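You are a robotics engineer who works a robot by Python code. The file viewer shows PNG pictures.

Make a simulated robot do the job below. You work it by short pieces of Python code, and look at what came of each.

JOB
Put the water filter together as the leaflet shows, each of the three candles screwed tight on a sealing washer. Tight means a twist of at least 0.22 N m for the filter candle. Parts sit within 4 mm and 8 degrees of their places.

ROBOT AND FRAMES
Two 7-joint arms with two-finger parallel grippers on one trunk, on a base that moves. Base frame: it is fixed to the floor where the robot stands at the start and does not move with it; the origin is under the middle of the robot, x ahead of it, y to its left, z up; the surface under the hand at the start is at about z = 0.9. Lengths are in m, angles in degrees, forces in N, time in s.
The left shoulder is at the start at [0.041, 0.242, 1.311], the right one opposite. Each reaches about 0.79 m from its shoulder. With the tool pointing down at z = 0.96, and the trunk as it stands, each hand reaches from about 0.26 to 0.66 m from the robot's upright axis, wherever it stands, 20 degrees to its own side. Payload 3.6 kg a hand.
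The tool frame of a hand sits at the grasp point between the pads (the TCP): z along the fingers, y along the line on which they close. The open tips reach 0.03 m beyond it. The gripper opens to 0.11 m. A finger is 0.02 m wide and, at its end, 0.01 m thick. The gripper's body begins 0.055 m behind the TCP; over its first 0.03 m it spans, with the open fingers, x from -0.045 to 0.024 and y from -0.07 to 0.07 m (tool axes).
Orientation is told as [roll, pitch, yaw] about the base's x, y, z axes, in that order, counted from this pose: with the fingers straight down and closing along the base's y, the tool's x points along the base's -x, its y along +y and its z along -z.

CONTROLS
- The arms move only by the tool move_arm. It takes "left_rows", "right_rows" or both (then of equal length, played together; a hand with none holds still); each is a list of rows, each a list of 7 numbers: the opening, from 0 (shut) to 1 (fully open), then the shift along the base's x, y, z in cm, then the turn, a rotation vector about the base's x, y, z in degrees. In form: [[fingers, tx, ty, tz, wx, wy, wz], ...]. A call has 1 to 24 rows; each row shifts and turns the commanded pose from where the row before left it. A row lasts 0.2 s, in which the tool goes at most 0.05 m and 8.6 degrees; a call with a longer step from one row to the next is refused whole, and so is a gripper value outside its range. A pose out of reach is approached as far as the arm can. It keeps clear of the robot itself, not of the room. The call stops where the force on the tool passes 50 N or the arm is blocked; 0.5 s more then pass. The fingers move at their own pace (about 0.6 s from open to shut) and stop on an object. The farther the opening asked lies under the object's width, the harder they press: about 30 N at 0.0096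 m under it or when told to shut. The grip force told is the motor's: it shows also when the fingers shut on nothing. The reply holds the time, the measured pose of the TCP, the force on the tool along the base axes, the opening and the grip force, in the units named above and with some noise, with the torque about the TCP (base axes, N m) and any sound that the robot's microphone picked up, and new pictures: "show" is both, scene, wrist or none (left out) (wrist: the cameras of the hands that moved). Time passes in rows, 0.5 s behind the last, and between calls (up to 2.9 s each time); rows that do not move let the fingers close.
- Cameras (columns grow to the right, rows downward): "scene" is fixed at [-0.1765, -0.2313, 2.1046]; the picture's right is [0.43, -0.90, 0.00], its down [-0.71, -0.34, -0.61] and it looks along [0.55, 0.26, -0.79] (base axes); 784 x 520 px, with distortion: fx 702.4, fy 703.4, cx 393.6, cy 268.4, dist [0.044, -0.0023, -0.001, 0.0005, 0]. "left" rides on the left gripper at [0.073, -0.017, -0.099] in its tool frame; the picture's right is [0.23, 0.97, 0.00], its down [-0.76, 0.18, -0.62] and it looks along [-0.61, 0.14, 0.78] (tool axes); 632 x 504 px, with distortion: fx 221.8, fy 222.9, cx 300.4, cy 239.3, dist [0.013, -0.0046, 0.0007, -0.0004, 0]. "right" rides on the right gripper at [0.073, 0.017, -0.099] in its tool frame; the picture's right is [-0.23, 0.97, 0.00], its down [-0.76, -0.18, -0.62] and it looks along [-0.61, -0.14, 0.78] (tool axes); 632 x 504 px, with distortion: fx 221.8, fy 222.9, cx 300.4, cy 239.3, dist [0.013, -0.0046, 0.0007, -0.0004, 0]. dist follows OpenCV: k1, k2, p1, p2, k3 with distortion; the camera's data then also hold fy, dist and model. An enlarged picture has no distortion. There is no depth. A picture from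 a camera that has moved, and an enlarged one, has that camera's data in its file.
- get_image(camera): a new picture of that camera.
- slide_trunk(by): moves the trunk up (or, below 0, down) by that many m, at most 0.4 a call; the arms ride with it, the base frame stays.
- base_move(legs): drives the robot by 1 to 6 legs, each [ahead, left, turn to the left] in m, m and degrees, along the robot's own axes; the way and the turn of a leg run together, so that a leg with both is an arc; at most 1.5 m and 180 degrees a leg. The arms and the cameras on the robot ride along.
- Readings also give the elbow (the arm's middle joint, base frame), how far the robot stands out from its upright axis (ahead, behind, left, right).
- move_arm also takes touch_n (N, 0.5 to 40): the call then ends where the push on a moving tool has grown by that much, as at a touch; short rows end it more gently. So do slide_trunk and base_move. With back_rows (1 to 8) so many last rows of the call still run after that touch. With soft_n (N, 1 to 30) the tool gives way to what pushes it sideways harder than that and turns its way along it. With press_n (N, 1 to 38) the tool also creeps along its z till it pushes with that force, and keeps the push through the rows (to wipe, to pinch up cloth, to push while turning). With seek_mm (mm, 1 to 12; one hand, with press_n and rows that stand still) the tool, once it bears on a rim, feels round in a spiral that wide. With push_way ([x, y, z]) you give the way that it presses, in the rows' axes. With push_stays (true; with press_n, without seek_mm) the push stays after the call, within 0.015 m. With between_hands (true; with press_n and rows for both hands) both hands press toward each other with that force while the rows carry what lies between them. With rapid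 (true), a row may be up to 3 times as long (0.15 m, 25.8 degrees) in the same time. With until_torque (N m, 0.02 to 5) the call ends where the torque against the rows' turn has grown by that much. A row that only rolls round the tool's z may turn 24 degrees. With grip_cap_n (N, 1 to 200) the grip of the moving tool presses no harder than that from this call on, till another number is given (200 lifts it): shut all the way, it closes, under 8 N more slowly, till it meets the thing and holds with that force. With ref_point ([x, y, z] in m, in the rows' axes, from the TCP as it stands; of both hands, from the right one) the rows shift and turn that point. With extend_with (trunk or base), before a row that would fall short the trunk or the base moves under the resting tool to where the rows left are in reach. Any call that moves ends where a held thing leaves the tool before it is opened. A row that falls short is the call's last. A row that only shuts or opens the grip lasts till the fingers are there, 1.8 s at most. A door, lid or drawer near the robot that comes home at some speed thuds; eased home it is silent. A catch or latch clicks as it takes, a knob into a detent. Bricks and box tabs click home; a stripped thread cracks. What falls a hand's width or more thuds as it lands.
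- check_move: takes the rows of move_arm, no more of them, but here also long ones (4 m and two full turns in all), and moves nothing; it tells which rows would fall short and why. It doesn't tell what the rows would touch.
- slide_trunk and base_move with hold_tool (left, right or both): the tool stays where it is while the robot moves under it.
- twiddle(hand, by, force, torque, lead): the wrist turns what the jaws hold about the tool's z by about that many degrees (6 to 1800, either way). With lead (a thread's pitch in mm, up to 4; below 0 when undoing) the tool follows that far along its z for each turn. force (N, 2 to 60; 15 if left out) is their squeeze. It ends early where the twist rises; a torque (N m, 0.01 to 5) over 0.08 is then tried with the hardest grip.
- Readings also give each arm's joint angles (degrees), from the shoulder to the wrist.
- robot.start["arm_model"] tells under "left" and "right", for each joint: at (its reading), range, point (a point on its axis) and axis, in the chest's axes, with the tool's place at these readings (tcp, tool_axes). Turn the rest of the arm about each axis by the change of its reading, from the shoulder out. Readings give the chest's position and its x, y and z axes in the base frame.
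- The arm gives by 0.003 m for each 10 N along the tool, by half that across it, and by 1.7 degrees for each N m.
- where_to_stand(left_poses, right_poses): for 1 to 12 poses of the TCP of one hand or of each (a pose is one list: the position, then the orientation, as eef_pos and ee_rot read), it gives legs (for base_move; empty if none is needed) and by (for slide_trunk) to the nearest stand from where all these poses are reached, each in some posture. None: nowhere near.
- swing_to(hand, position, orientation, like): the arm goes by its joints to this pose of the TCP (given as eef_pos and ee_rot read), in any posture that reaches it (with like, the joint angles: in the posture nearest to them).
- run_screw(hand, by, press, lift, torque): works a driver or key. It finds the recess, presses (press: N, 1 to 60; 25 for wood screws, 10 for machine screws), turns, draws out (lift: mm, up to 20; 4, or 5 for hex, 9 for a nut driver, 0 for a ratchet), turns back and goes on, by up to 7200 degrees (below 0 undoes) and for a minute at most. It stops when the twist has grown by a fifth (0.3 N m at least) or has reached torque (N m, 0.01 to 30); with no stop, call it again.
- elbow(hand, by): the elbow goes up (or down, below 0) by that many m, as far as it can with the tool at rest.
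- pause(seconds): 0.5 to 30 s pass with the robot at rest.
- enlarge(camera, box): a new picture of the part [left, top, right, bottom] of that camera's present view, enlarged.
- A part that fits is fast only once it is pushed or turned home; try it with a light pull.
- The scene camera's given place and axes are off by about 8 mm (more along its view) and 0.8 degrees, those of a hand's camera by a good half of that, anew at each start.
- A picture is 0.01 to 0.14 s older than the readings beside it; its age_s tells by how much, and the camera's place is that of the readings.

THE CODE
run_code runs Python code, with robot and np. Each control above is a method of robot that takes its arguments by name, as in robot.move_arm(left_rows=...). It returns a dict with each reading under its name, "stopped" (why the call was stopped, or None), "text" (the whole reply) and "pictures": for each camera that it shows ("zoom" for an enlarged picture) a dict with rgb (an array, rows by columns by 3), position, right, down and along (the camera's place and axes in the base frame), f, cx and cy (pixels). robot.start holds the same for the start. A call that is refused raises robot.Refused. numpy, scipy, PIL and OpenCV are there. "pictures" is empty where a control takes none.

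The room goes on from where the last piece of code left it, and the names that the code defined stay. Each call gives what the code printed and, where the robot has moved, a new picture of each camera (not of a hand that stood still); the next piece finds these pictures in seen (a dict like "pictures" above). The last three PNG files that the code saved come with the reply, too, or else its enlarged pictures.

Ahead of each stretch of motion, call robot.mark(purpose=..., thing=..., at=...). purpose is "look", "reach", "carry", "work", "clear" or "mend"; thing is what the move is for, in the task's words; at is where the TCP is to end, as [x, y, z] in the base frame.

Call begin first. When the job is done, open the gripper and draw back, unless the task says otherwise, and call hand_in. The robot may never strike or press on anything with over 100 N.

Request:
begin()

```text
The code runs in /workdir/runs/start0.
time_s: 0.0
left_eef_pos: [0.2881, 0.1952, 1.2555]
left_ee_rot: [0.0, 0.1, 0.1]
left_ft_force: [-0.1, 0.0, 0.1]
left_wrist_torque: [0.01, -0.04, 0.01]
left_width: 0.1101
left_grip_force: 0.1
left_joint angles: [112.2, 53.1, -78.8, 134.8, -106.5, 124.3, -138.2]
left_elbow: [0.2386, 0.4736, 1.3828]
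right_eef_pos: [0.3388, -0.0807, 1.2215]
right_ee_rot: [0.0, 0.1, 0.0]
right_ft_force: [0.3, 0.3, -0.4]
right_wrist_torque: [0.01, 0.01, 0.01]
right_width: 0.11
right_grip_force: 0.1
right_joint angles: [104.4, 28.9, -81.5, 119.7, -115.5, 119.8, -128.4]
right_elbow: [0.3241, -0.3684, 1.3676]
trunk travel left (down, up): [-0.425, 0.338]
robot x, y, heading: [0.0008, -0.0025, 0.2]
stands out: [0.403, 0.286, 0.541, 0.429]
chest position: [0.0212, 0.0009, 1.3116]
chest axes: [[0.9982, 0.0, -0.0593], [0.0, 1.0, -0.0001], [0.0593, 0.0001, 0.9982]]
at 0 s; pictures: scene, right, left
```

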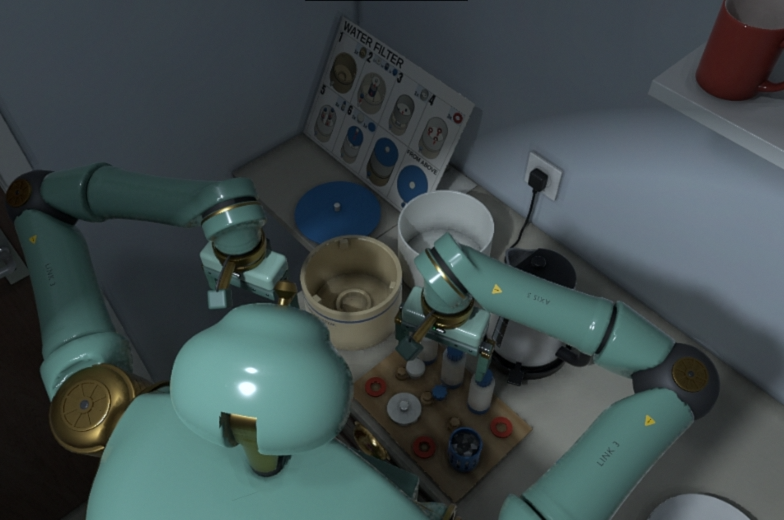

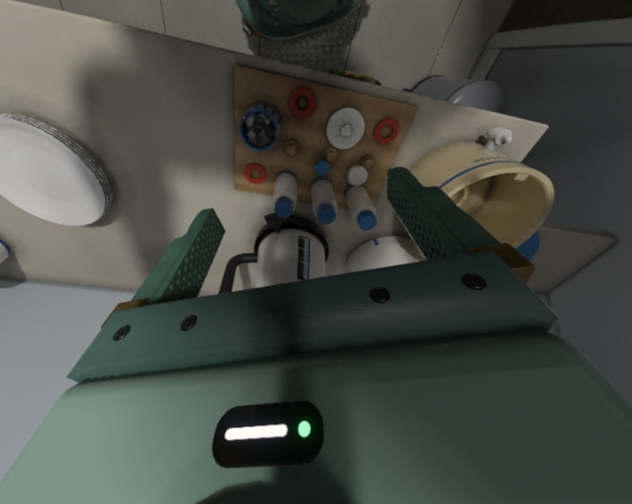

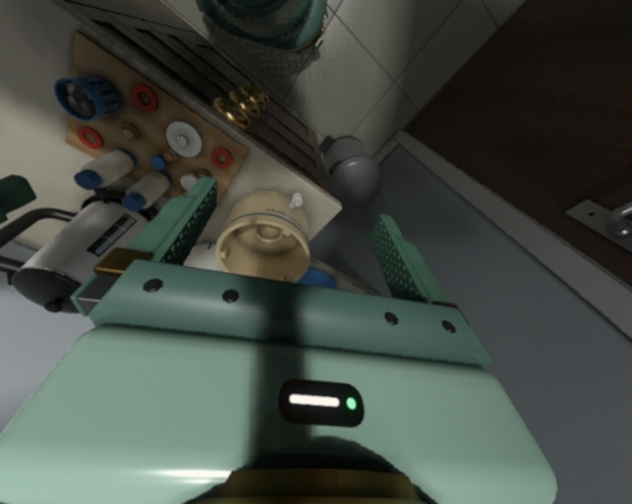

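```python
from PIL import Image
import os, json
print(os.getcwd())
def sv(p,name,gain=1.0):
    a=p['rgb'].astype(float)
    a=255*np.clip(a/255*gain,0,1)**0.8
    Image.fromarray(a.astype(np.uint8)).save(name)
r=robot.enlarge(camera='scene',box=[295,10,485,215])
print(r['text'])
z=r['pictures']['zoom']; print(z['rgb'].shape, {k:v for k,v in z.items() if k!='rgb'})
sv(z,'a.png',1.5)
r=robot.enlarge(camera='scene',box=[345,320,545,510]); sv(r['pictures']['zoom'],'b.png',1.5)
r=robot.enlarge(camera='scene',box=[280,170,510,370]); sv(r['pictures']['zoom'],'c.png',1.5)
print(robot.start.keys())
print(robot.start['arm_model'])
```

```text
/workdir/runs/start0
2.56 times; it has an f, cx and cy of its own
(521, 784, 3) {'position': array([-0.1765, -0.2313,  2.1046]), 'right': array([ 0.4279, -0.9038,  0.    ]), 'down': array([-0.7149, -0.3384, -0.6119]), 'along': array([ 0.553 ,  0.2618, -0.791 ]), 'f': 1800.9, 'cx': 401.1, 'cy': 657.0, 'age_s': 0.019}
dict_keys(['stopped', 'text', 'time_s', 'left_eef_pos', 'left_ee_rot', 'left_ft_force', 'left_wrist_torque', 'left_width', 'left_grip_force', 'left_joint angles', 'left_elbow', 'right_eef_pos', 'right_ee_rot', 'right_ft_force', 'right_wrist_torque', 'right_width', 'right_grip_force', 'right_joint angles', 'right_elbow', 'trunk travel left (down, up)', 'robot x, y, heading', 'stands out', 'chest position', 'chest axes', 'pictures', 'arm_model'])
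{'left': {'at': [112.2, 53.12, -78.81, 134.76, -106.55, 124.33, -138.17], 'range': [[-66.0, 170.0], [-23.0, 147.0], [-147.0, 147.0], [2.0, 144.0], [-164.0, 164.0], [-164.0, 164.0], [-172.0, 172.0]], 'point': [[0.0195, 0.1736, 0.0002], [0.0195, 0.2416, 0.0003], [0.0715, 0.3165, 0.0215], [0.2118, 0.474, 0.085], [0.2434, 0.388, 0.1159], [0.2576, 0.1959, 0.1508], [0.2608, 0.1958, 0.0959]], 'axis': [[0.0, -1.0, -0.0001], [-0.3782, -0.0001, 0.9257], [-0.5556, -0.7999, -0.227], [0.5147, -0.1164, -0.8494], [-0.0724, 0.9813, -0.1784], [0.546, 0.6468, 0.5325], [-0.0589, 0.0011, 0.9983]], 'slides': [False, False, False, False, False, False, False], 'tcp': [0.2688, 0.1957, -0.0388], 'tool_axes': [[-0.9983, -0.0017, -0.0589], [-0.0017, 1.0, -0.0012], [0.0589, -0.0011, -0.9983]]}, 'right': {'at': [104.35, 28.88, -81.52, 119.66, -115.46, 119.76, -128.35], 'range': [[-66.0, 170.0], [-23.0, 147.0], [-147.0, 147.0], [2.0, 144.0], [-164.0, 164.0], [-164.0, 164.0], [-172.0, 172.0]], 'point': [[0.0195, -0.1738, 0.0002], [0.0195, -0.2418, 0.0002], [0.0988, -0.287, 0.0206], [0.2965, -0.3672, 0.0757], [0.3196, -0.2756, 0.096], [0.3099, -0.0814, 0.1194], [0.3132, -0.0814, 0.0645]], 'axis': [[0.0, -1.0, -0.0001], [0.2483, 0.0001, -0.9687], [0.8482, -0.483, 0.2173], [-0.3145, -0.1291, 0.9404], [-0.0494, 0.9916, 0.1196], [-0.6488, 0.5371, -0.539], [0.0587, 0.0003, -0.9983]], 'slides': [False, False, False, False, False, False, False], 'tcp': [0.3211, -0.0813, -0.0703], 'tool_axes': [[-0.9983, -0.0005, -0.0587], [-0.0006, 1.0, 0.0003], [0.0587, 0.0003, -0.9983]]}}
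at 0 s; pictures: a.png, b.png, c.png
```

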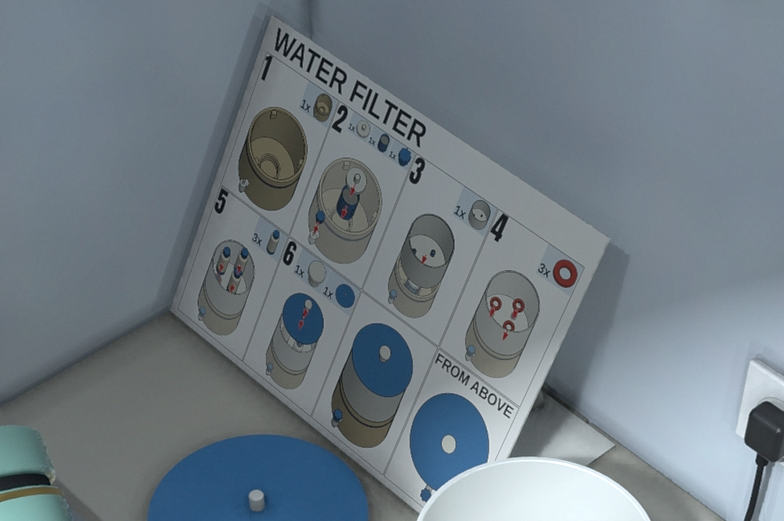

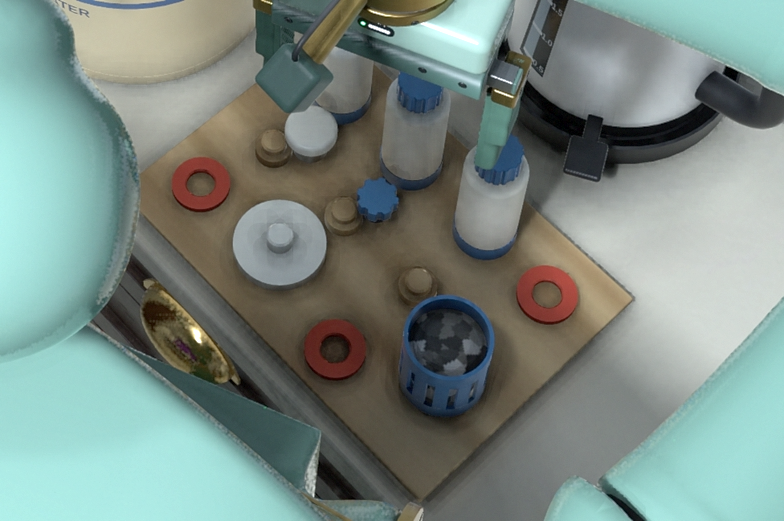

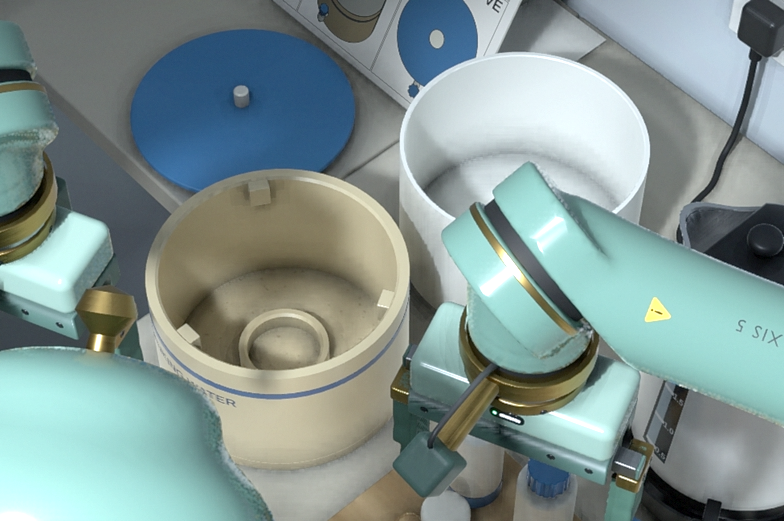

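```python
r=robot.enlarge(camera='scene',box=[320,28,400,112]); sv(r['pictures']['zoom'],'a.png',1.6)
r=robot.enlarge(camera='scene',box=[385,68,475,160]); sv(r['pictures']['zoom'],'b.png',1.6)
r=robot.enlarge(camera='scene',box=[300,80,385,170]); sv(r['pictures']['zoom'],'c.png',1.6)
```

```text
at 0 s; pictures: a.png, b.png, c.png
```

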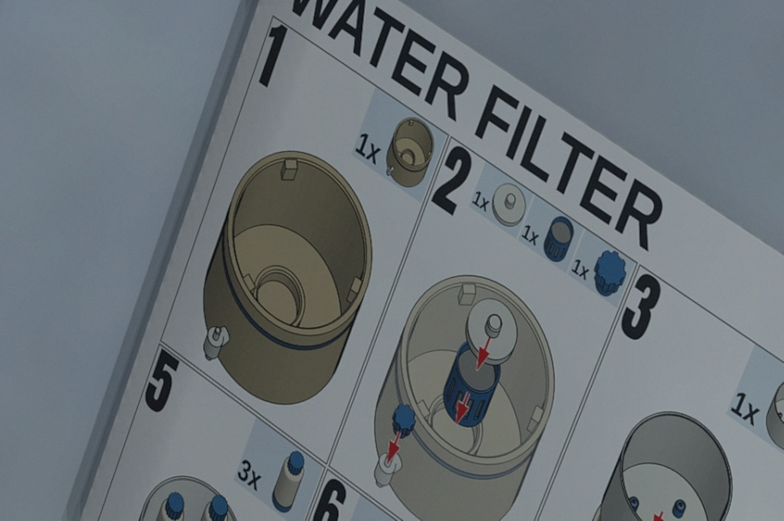

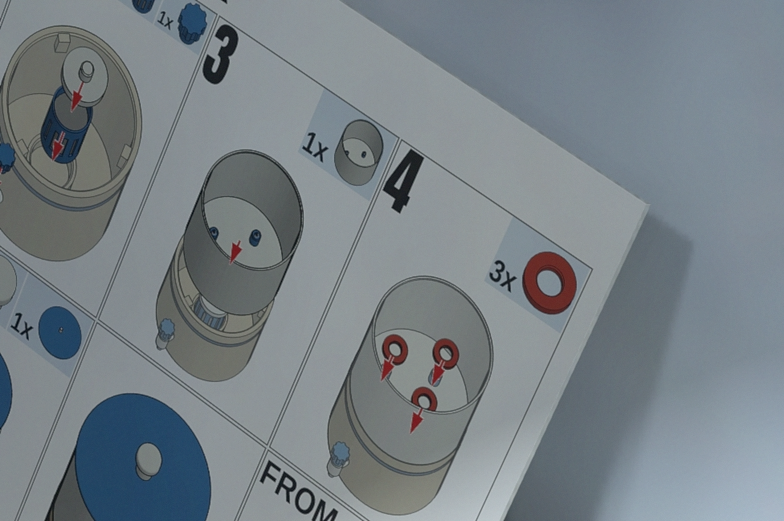

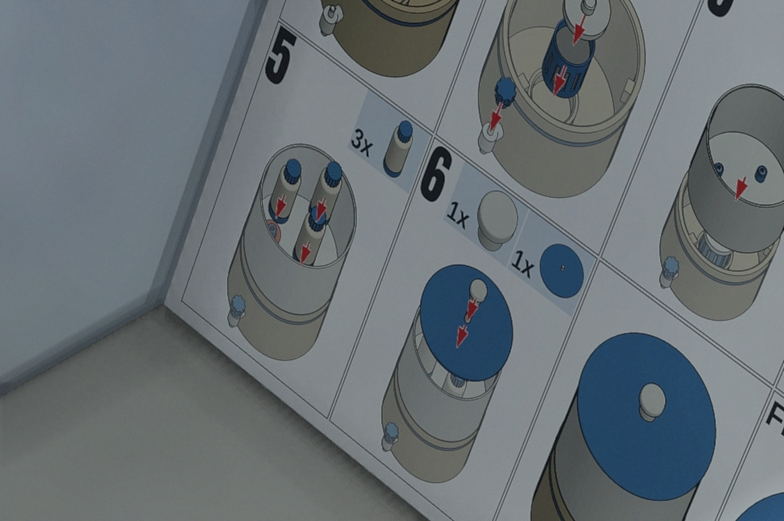

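```python
r=robot.enlarge(camera='right',box=[225,55,425,235]); sv(r['pictures']['zoom'],'a.png',1.6)
r=robot.enlarge(camera='right',box=[400,100,570,270]); sv(r['pictures']['zoom'],'b.png',1.6)
r=robot.enlarge(camera='left',box=[180,160,350,310]); sv(r['pictures']['zoom'],'c.png',1.6)
```

```text
at 0 s; pictures: a.png, b.png, c.png
```

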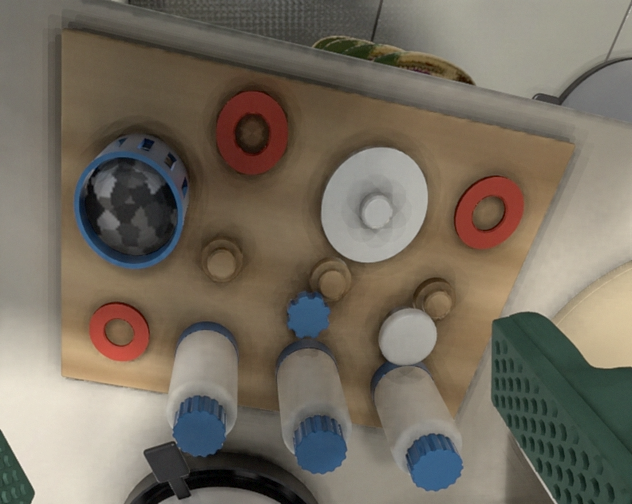

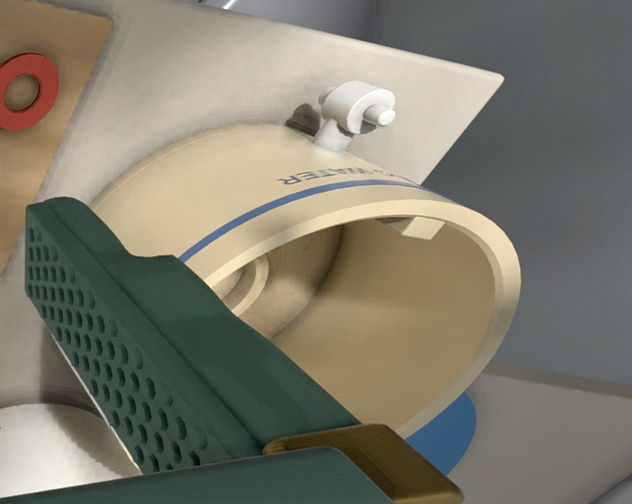

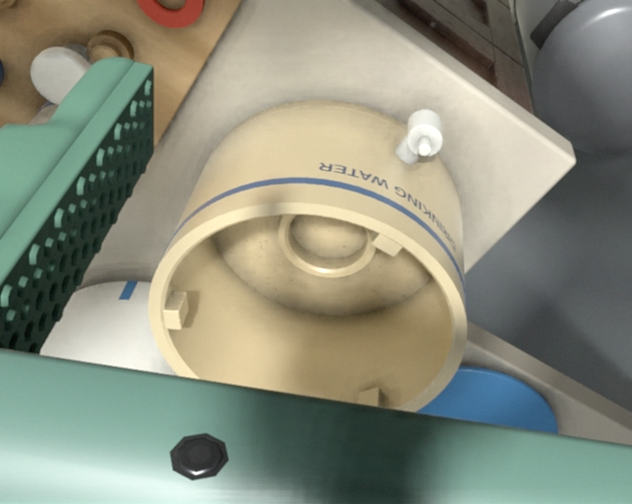

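```python
r=robot.enlarge(camera='left',box=[45,25,250,220]); sv(r['pictures']['zoom'],'a.png',1.8)
r=robot.enlarge(camera='scene',box=[355,125,445,215]); sv(r['pictures']['zoom'],'b.png',1.6)
r=robot.enlarge(camera='scene',box=[350,45,400,115]); sv(r['pictures']['zoom'],'c.png',1.8)
```

```text
at 0 s; pictures: a.png, b.png, c.png
```

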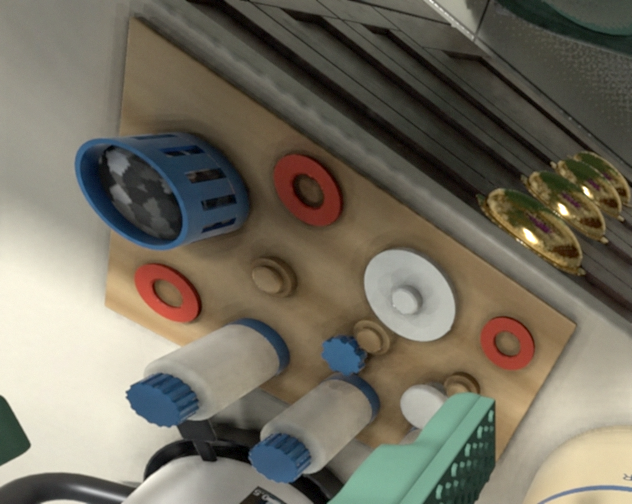

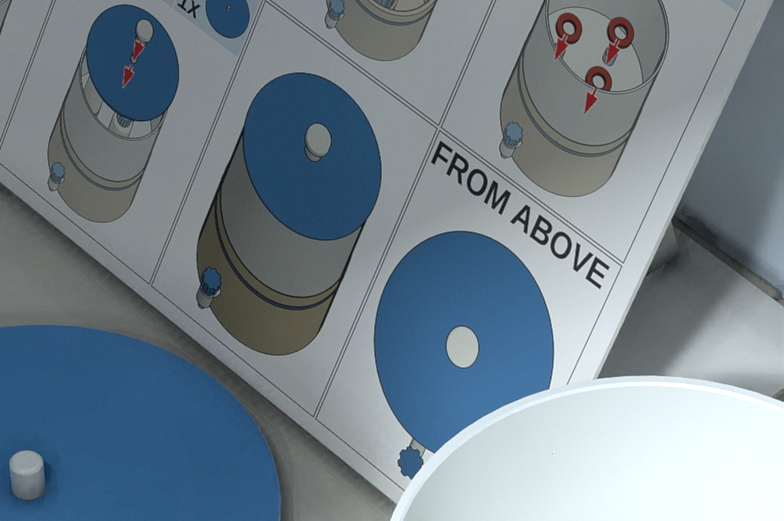

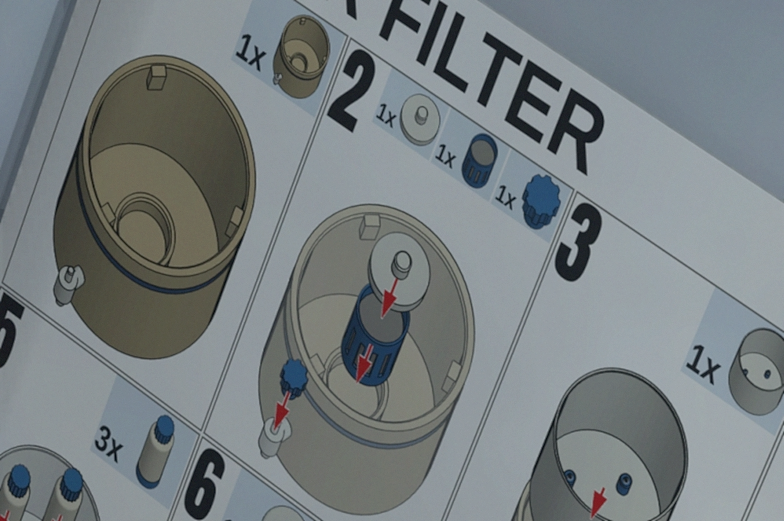

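```python
import cv2, pickle
from scipy.optimize import least_squares
from scipy.spatial.transform import Rotation as Rot
S=robot.start
for k,p in S['pictures'].items():
    print(k,{a:b for a,b in p.items() if a!='rgb'})
Z={}
def zoom(name,cam,box,gain=1.5,save=True):
    r=robot.enlarge(camera=cam,box=[int(b) for b in box]); p=r['pictures']['zoom']; p['cam']=cam
    Z[name]=p
    if save: sv(p,name+'.png',gain)
    return p
def Rc(p): return np.array([p['right'],p['down'],p['along']],float)
def ray(p,u,v):
    if 'dist' in p and p.get('dist') is not None:
        K=np.array([[p['f'],0,p['cx']],[0,p.get('fy',p['f']),p['cy']],[0,0,1]])
        x,y=cv2.undistortPoints(np.array([[[u,v]]],float),K,np.array(p['dist'],float))[0,0]
    else:
        x=(u-p['cx'])/p['f']; y=(v-p['cy'])/p['f']
    d=Rc(p).T@np.array([x,y,1.]); return np.array(p['position'],float),d/np.linalg.norm(d)
def proj(p,X):
    X=np.atleast_2d(X); c=(X-np.array(p['position']))@Rc(p).T
    x=c[:,0]/c[:,2]; y=c[:,1]/c[:,2]
    if 'dist' in p and p.get('dist') is not None:
        k1,k2,p1,p2,k3=p['dist']; r2=x*x+y*y; s=1+k1*r2+k2*r2**2+k3*r2**3
        x,y=x*s+2*p1*x*y+p2*(r2+2*x*x), y*s+p1*(r2+2*y*y)+2*p2*x*y
    return np.c_[p['f']*x+p['cx'],p.get('fy',p['f'])*y+p['cy']]
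def onz(p,u,v,z):
    o,d=ray(p,u,v); return o+d*(z-o[2])/d[2]
def tri(obs):
    A=np.zeros((3,3));b=np.zeros(3);L=[]
    for p,u,v in obs:
        o,d=ray(p,u,v); M=np.eye(3)-np.outer(d,d); A+=M;b+=M@o;L.append((o,M))
    X=np.linalg.solve(A,b); return X,[round(float(np.linalg.norm(M@(X-o)))*1000,1) for o,M in L]
np.set_printoptions(precision=4,suppress=True,linewidth=150)
zoom('s_board','scene',[345,320,545,510],save=False)
zoom('r_board','right',[225,55,425,235],save=False)
zoom('l_board','left',[45,25,250,220],save=False)
zoom('s_tanks','scene',[280,170,510,370],save=False)
zoom('r_tank','right',[400,100,570,270],save=False)
zoom('l_tank','left',[180,160,350,310],save=False)
pts={
'washerA(near,mid)':[(335,349),(252,132),(308,189)],
'washerB(left)':[(201,184),(489,212),(507,342)],
'washerC(right,far)':[(547,294),(119,331),(167,292)],
'basketlid knob':[(280,236),(377,211),(404,301)],
'tapknob':[(377,199),(308,315),(342,354)],
'lidknob':[(311,130),(407,335),None],
'basket top':[(448,335),(130,209),(131,191)],
'candle1 top':[(499,157),(199,432),(157,403)],
'candle2 top':[(421,88),(320,450),(278,459)],
'candle3 top':[None,(435,466),None],
'peg1':[(418,281),(220,263),(266,277)],
'peg2':[(343,210),(332,281),(367,340)],
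'peg3':[(273,141),(438,303),None],
'board corner far right':[(634,298),(62,376),(106,304)],
'board corner near right':[(421,501),(63,29),(133,16)],
'board corner near left':[None,(574,144),(576,324)],
}
for k,v in pts.items():
    obs=[(Z[n],*uv) for n,uv in zip(['s_board','r_board','l_board'],v) if uv]
    if len(obs)>1: print(k,*tri(obs))
```

```text
scene {'position': array([-0.1765, -0.2313,  2.1046]), 'right': array([ 0.4279, -0.9038,  0.    ]), 'down': array([-0.7149, -0.3384, -0.6119]), 'along': array([ 0.553 ,  0.2618, -0.791 ]), 'f': 702.4, 'cx': 393.6, 'cy': 268.4, 'fy': 703.4, 'dist': array([ 0.044 , -0.0023, -0.001 ,  0.0005,  0.    ]), 'model': 'radial', 'age_s': 0.019}
right {'position': array([ 0.2662, -0.0642,  1.321 ]), 'right': array([2.282e-01, 9.736e-01, 5.000e-04]), 'down': array([ 0.7621, -0.179 ,  0.6223]), 'along': array([ 0.6059, -0.1416, -0.7828]), 'f': 221.8, 'cx': 300.4, 'cy': 239.3, 'fy': 222.9, 'dist': array([ 0.013 , -0.0046,  0.0007, -0.0004,  0.    ]), 'model': 'radial', 'age_s': 0.03}
left {'position': array([0.2161, 0.1796, 1.3554]), 'right': array([-2.310e-01,  9.729e-01, -5.000e-04]), 'down': array([0.7616, 0.1812, 0.6221]), 'along': array([ 0.6054,  0.1434, -0.7829]), 'f': 221.8, 'cx': 300.4, 'cy': 239.3, 'fy': 222.9, 'dist': array([ 0.013 , -0.0046,  0.0007, -0.0004,  0.    ]), 'model': 'radial', 'age_s': 0.018}
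washerA(near,mid) [ 0.3178 -0.0652  0.9148] [6.7, 7.6, 5.7]
washerB(left) [0.389  0.0641 0.914 ] [9.1, 7.6, 5.0]
washerC(right,far) [ 0.4082 -0.1751  0.9193] [4.4, 8.7, 5.6]
basketlid knob [ 0.3697 -0.0033  0.9297] [8.1, 7.8, 5.6]
tapknob [ 0.4193 -0.0512  0.933 ] [7.2, 8.8, 4.3]
lidknob [ 0.3785 -0.0169  1.0682] [7.0, 7.0]
basket top [ 0.3295 -0.1319  0.9739] [4.5, 7.6, 4.7]
candle1 top [ 0.4361 -0.1218  1.0192] [6.0, 9.0, 4.9]
candle2 top [ 0.4639 -0.0586  1.0163] [7.1, 8.8, 3.3]
peg1 [ 0.3778 -0.0975  0.9278] [6.4, 9.0, 4.8]
peg2 [ 0.4042 -0.0333  0.9294] [7.5, 8.9, 5.7]
peg3 [0.432  0.0308 0.9239] [8.6, 8.6]
board corner far right [ 0.4318 -0.2272  0.9134] [3.8, 8.7, 5.5]
board corner near right [ 0.2522 -0.1514  0.9076] [5.5, 7.2, 6.5]
board corner near left [0.3697 0.1094 0.9004] [3.8, 3.8]
at 0 s; pictures: 017_zoom.png, 018_zoom.png, 019_zoom.png
```

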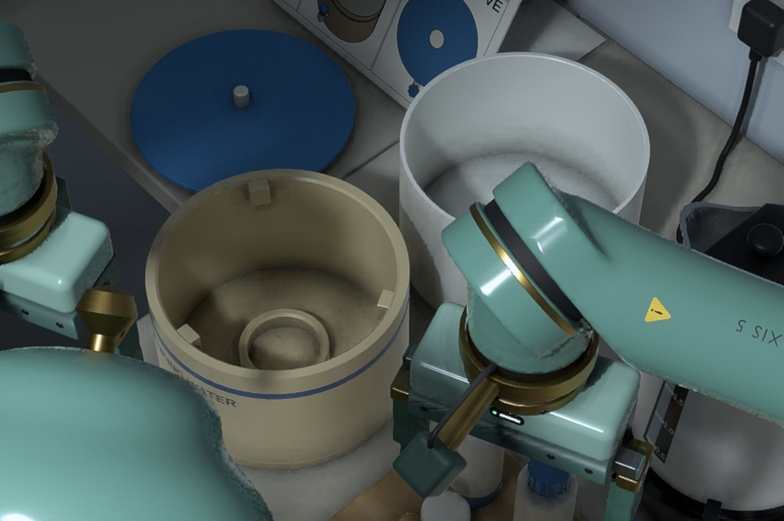

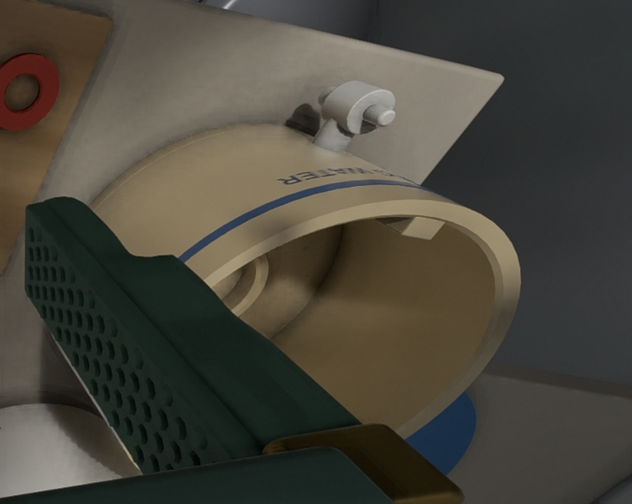

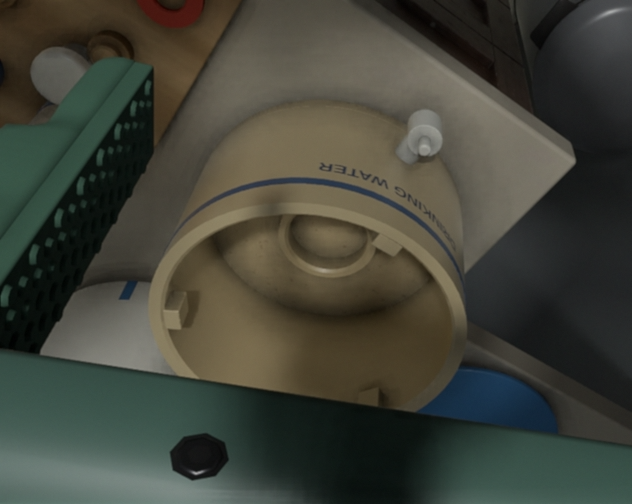

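```python
zoom('s_low','scene',[290,228,420,358],1.6)
zoom('s_up','scene',[385,180,515,275],1.3)
zoom('s_lid','scene',[280,170,410,257],1.8)
```

```text
at 0 s; pictures: s_low.png, s_up.png, s_lid.png
```

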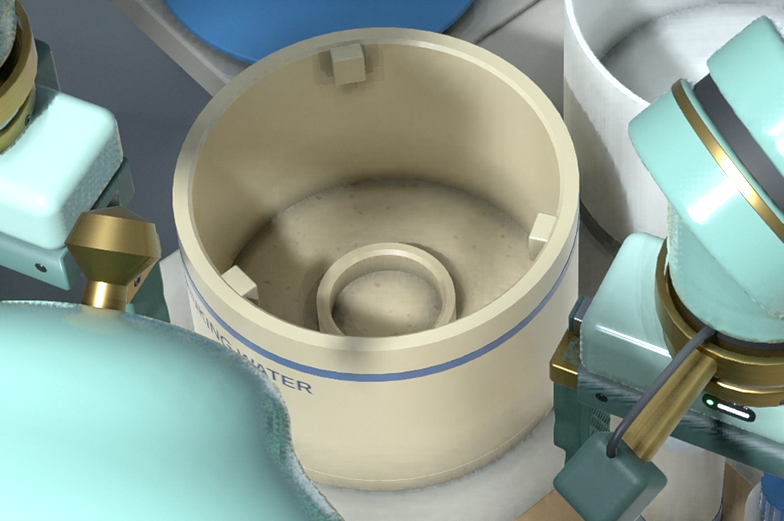

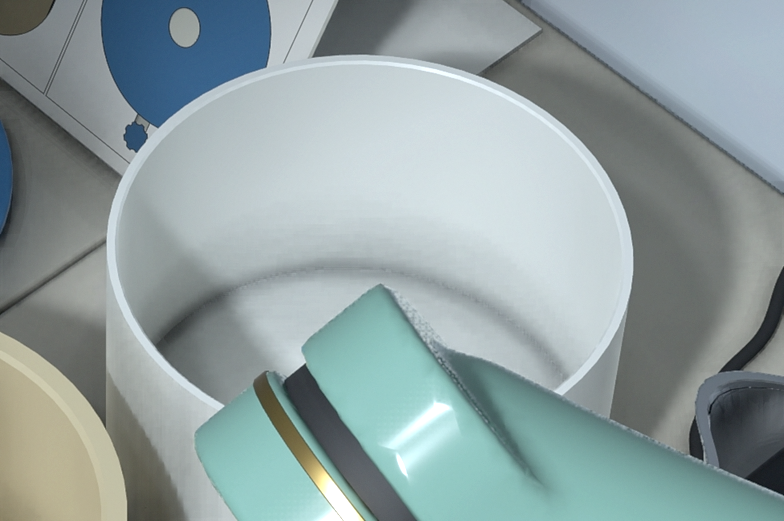

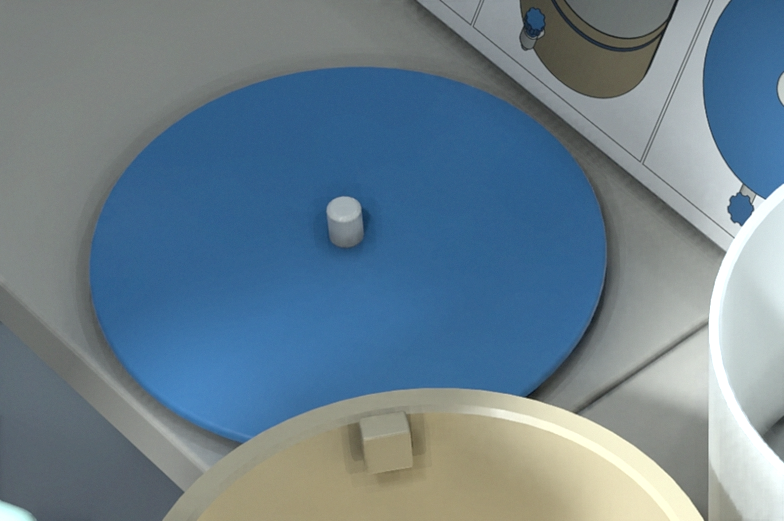

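```python
zoom('s_b1','scene',[355,340,485,427],1.7)
zoom('s_b2','scene',[400,395,530,482],1.7)
zoom('r_up','right',[320,200,440,296],1.7)
```

```text
at 0 s; pictures: s_b1.png, s_b2.png, r_up.png
```

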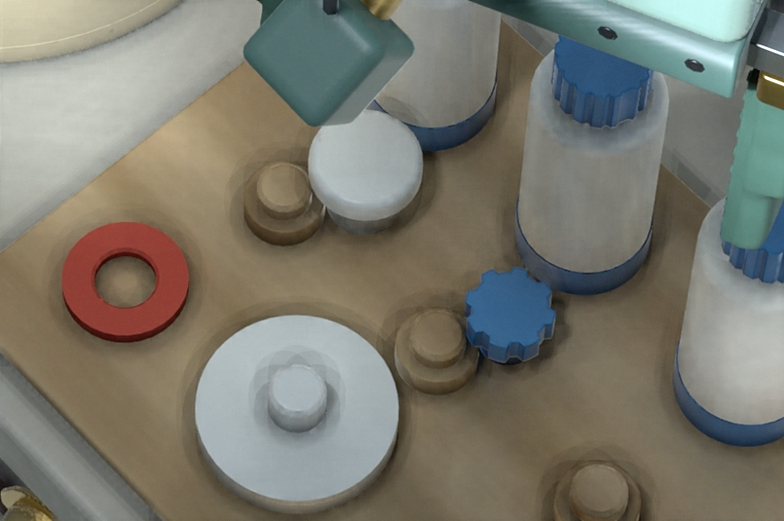

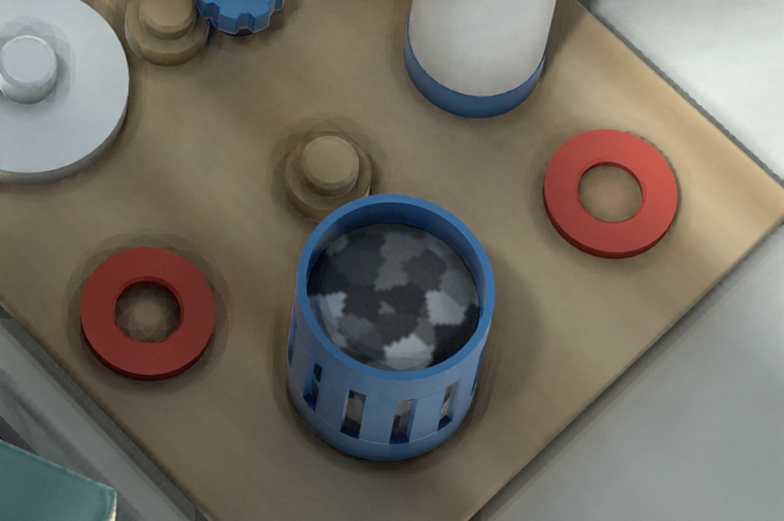

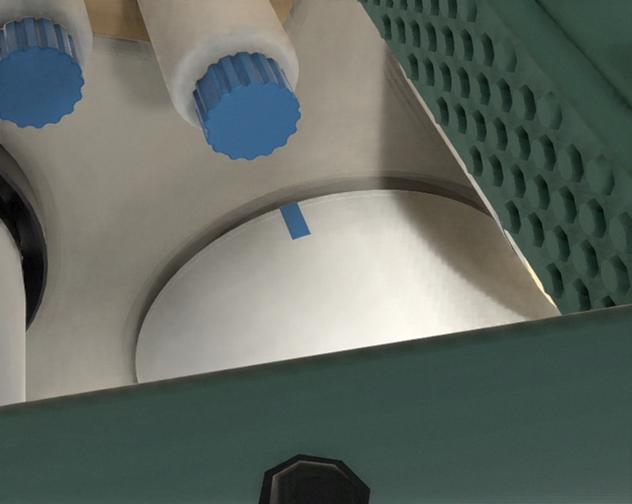

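```python
p=zoom('s_leafA','scene',[372,80,432,145],save=False)
def leafrect(p,name,corners_px,src,W=1500,H=1050,crop=None,gain=1.9):
    # corners in src zoom -> rays -> this zoom
    pts=[]
    for u,v in corners_px:
        o,d=ray(src,u,v); pts.append(proj(p,o+d)[0])
    Hm=cv2.getPerspectiveTransform(np.float32(pts),np.float32([[0,0],[W,0],[W,H],[0,H]]))
    im=cv2.warpPerspective(p['rgb'],Hm,(W,H),flags=cv2.INTER_CUBIC)
    return im
src=zoom('s_leaf','scene',[295,10,485,215],save=False)
cor=[(271,15),(611,238),(471,551),(169,310)]
tot=np.zeros((1400,2000,3));cnt=np.zeros((1400,2000,1))
for bx in [(300,10,430,97),(300,80,430,167),(370,60,500,147),(350,130,480,217)]:
    p=zoom('t','scene',bx,save=False)
    im=leafrect(p,'',cor,src,2000,1400).astype(float)
    m=cv2.erode((im.sum(2)>0).astype(np.uint8),np.ones((9,9)))[...,None]
    tot+=im*m;cnt+=m
im=tot/np.maximum(cnt,1)
im=np.clip(im*2.0,0,255).astype(np.uint8)
Image.fromarray(im).save('leaf.png')
Image.fromarray(im[130:800,980:2000]).resize((1530,1005),Image.LANCZOS).save('leaf34.png')
Image.fromarray(im[750:1400,0:1500]).save('leaf56.png')
```

```text
at 0 s; pictures: leaf.png, leaf34.png, leaf56.png
```

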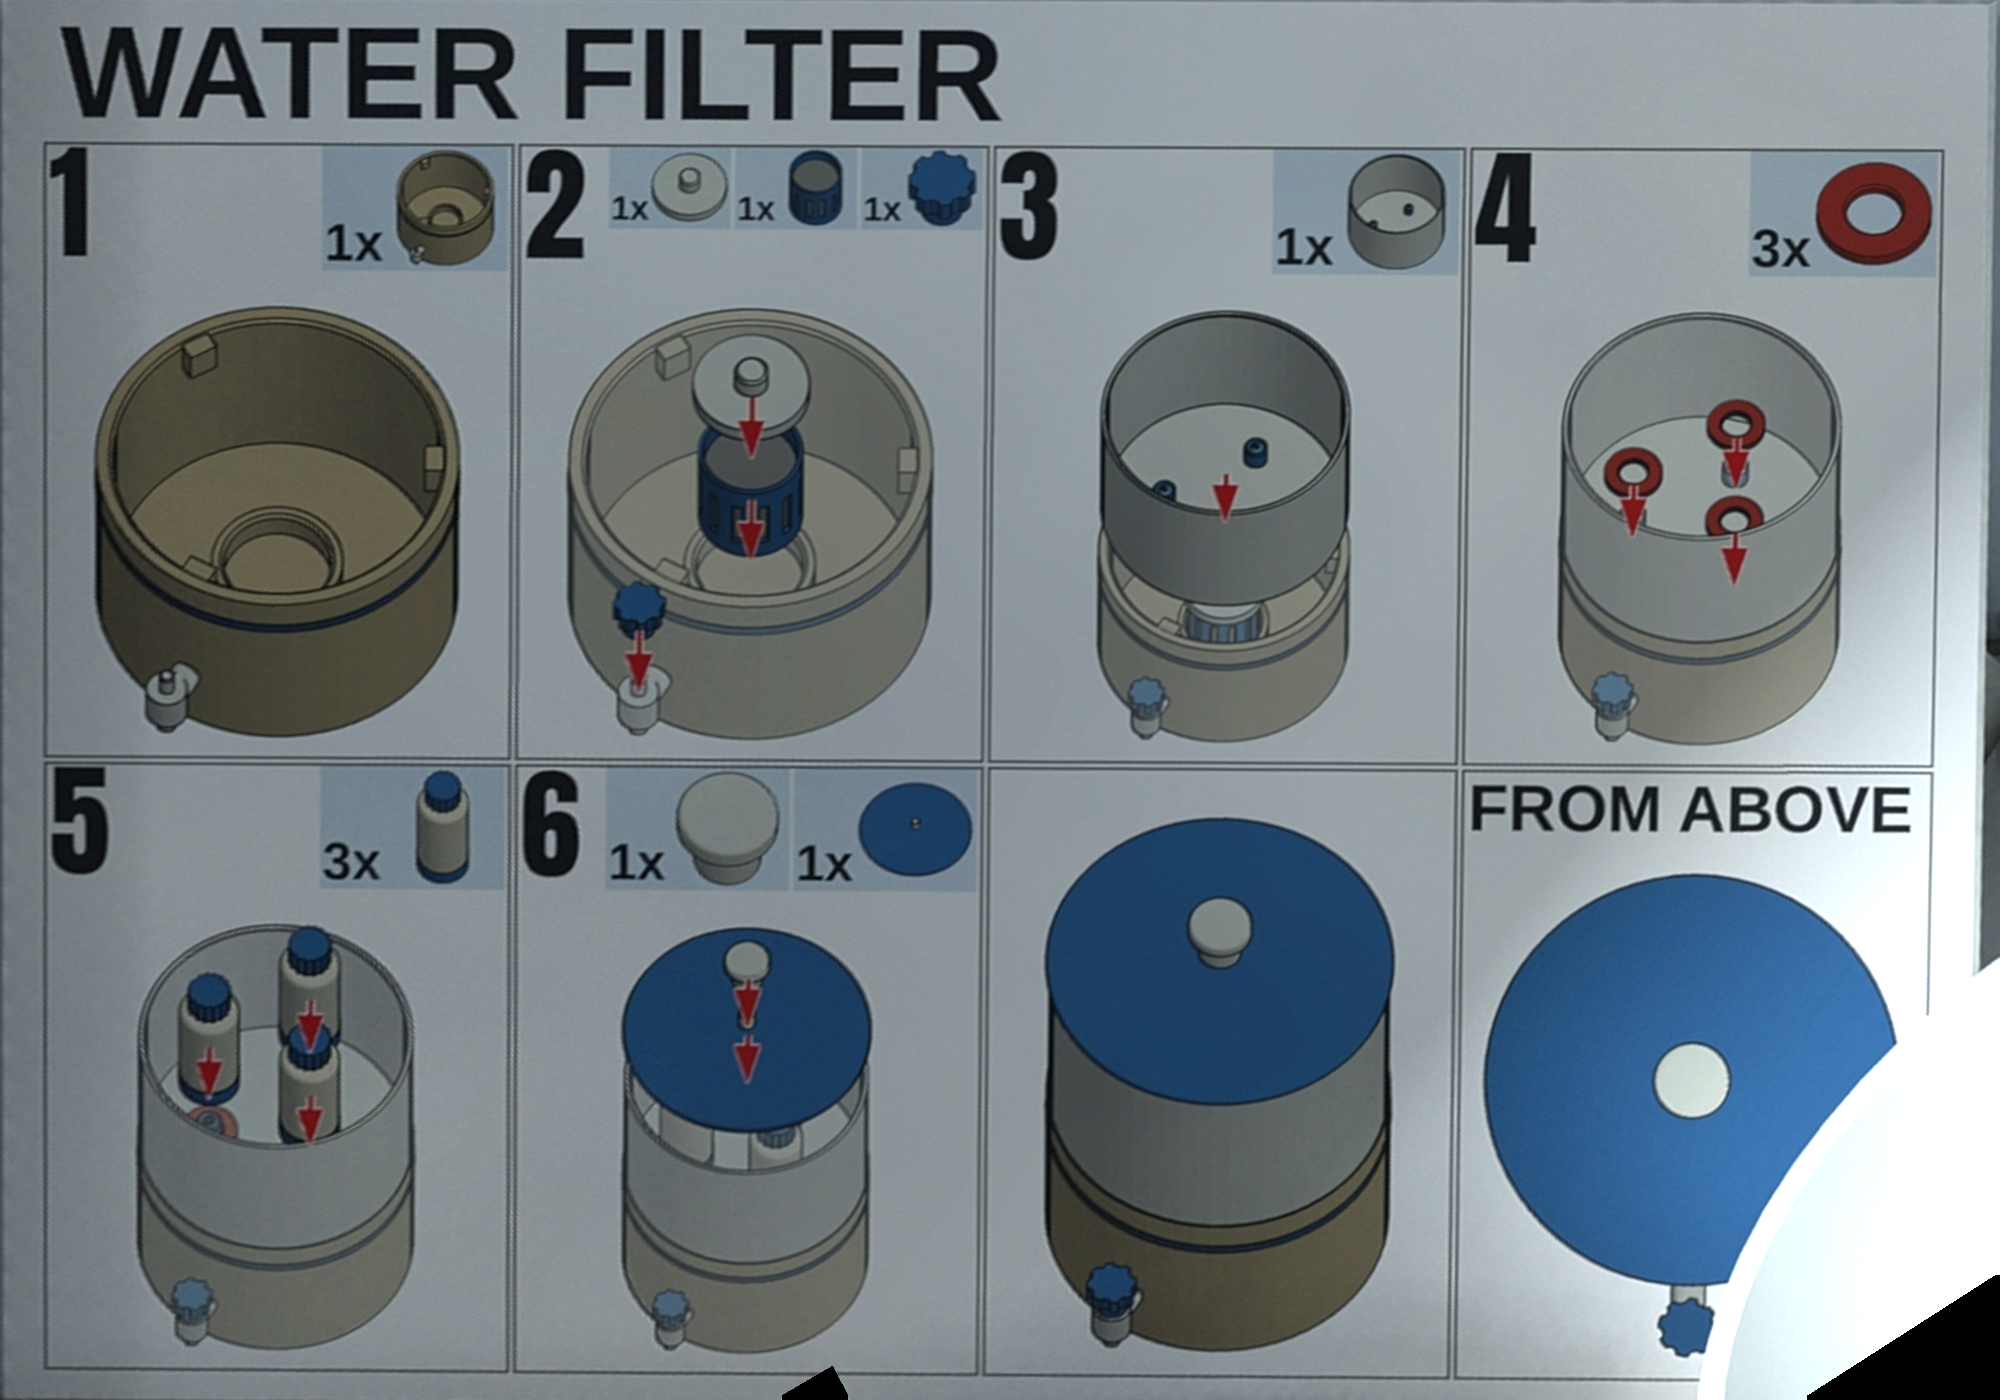

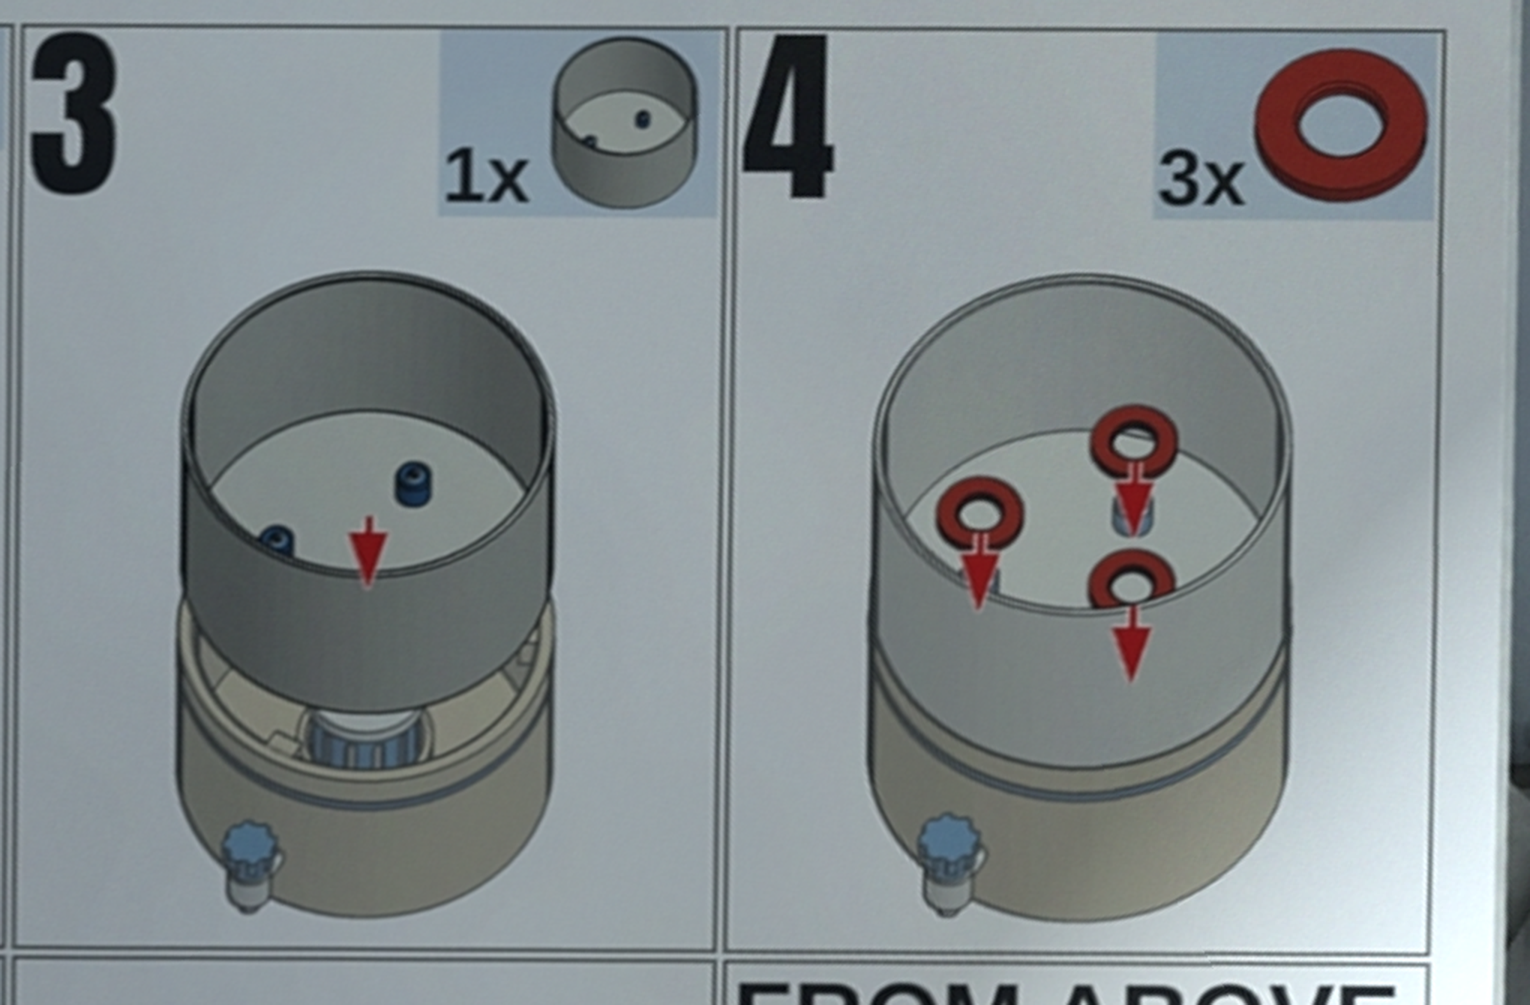

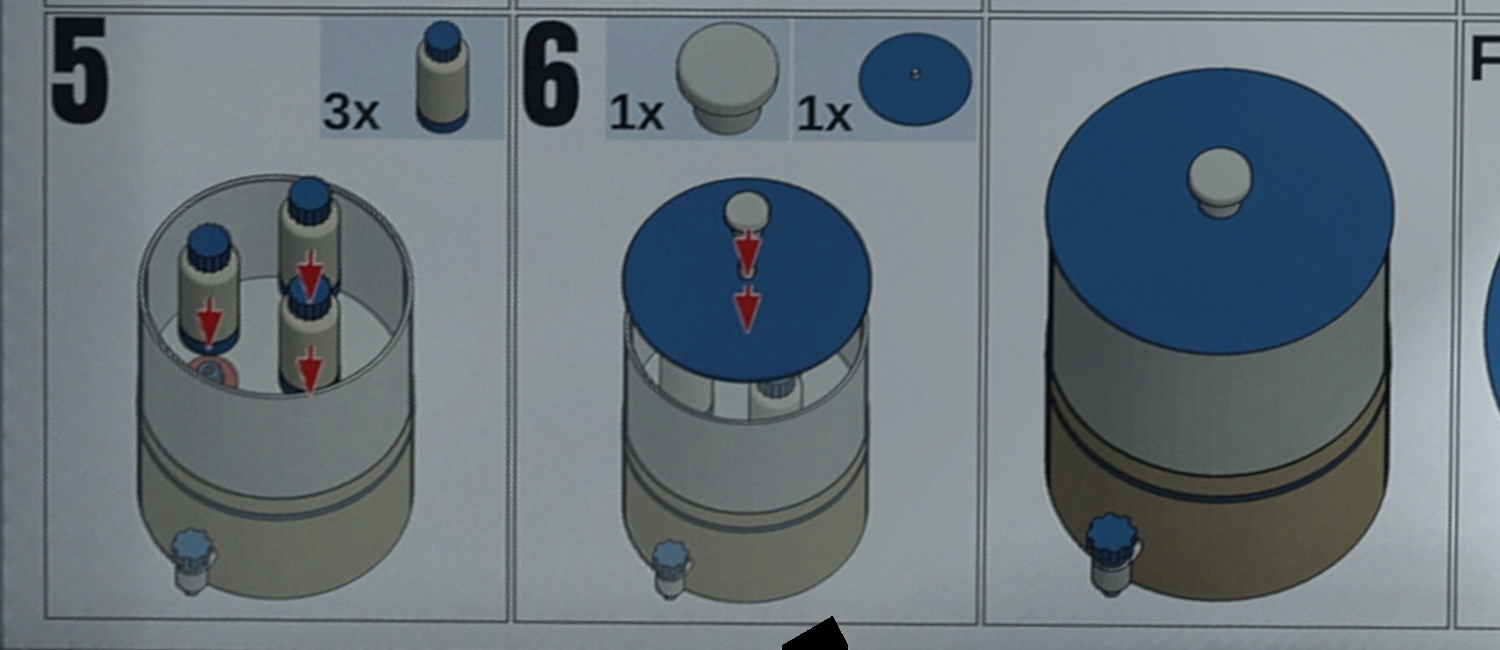

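```python
def Rtool(rpy):
    return Rot.from_euler('xyz',rpy,degrees=True).as_matrix()@np.diag([-1.,1,-1])
def toolpts(st,hand,P):
    return np.array(st[hand+'_eef_pos'])+np.atleast_2d(P)@Rtool(st[hand+'_ee_rot']).T
def draw(p,name,polys=(),dots=(),gain=1.6,scale=1):
    a=(255*np.clip(p['rgb'].astype(float)/255*gain,0,1)**0.8).astype(np.uint8).copy()
    if scale!=1: a=cv2.resize(a,None,fx=scale,fy=scale,interpolation=cv2.INTER_CUBIC)
    for P in polys:
        cv2.polylines(a,[np.int32(np.round(((P+.5)*scale-.5)*16))],False,(255,255,0),1,cv2.LINE_AA,4)
    for P in dots:
        for q in np.atleast_2d(P): cv2.circle(a,tuple(int(x) for x in np.round(((q+.5)*scale-.5)*16)),24,(255,0,255),-1,cv2.LINE_AA,4)
    if name: Image.fromarray(a).save(name)
    return a
def fingers(st,hand):
    w=st[hand+'_width']/2; out=[]
    for s in(1,-1):
        out.append(toolpts(st,hand,[[.01,s*w,-.02],[.01,s*w,.03],[-.01,s*w,.03],[-.01,s*w,-.02]]))
        out.append(toolpts(st,hand,[[.01,s*w,.03],[.01,s*(w+.01),.03],[.01,s*(w+.01),0]]))
    return out
ims=[]
for hand,bxs in(('right',[(150,190,255,274),(360,155,465,239)]),('left',[(150,165,255,249),(340,200,445,284)])):
    row=[]
    for i,b in enumerate(bxs):
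        p=zoom('f_%s%d'%(hand,i),hand,b,save=False)
        row.append(draw(p,None,[proj(p,P) for P in fingers(S,hand)],gain=2.2))
    Image.fromarray(np.hstack(row)).save(hand+'_f.png')
```

```text
at 0 s; pictures: right_f.png, left_f.png
```

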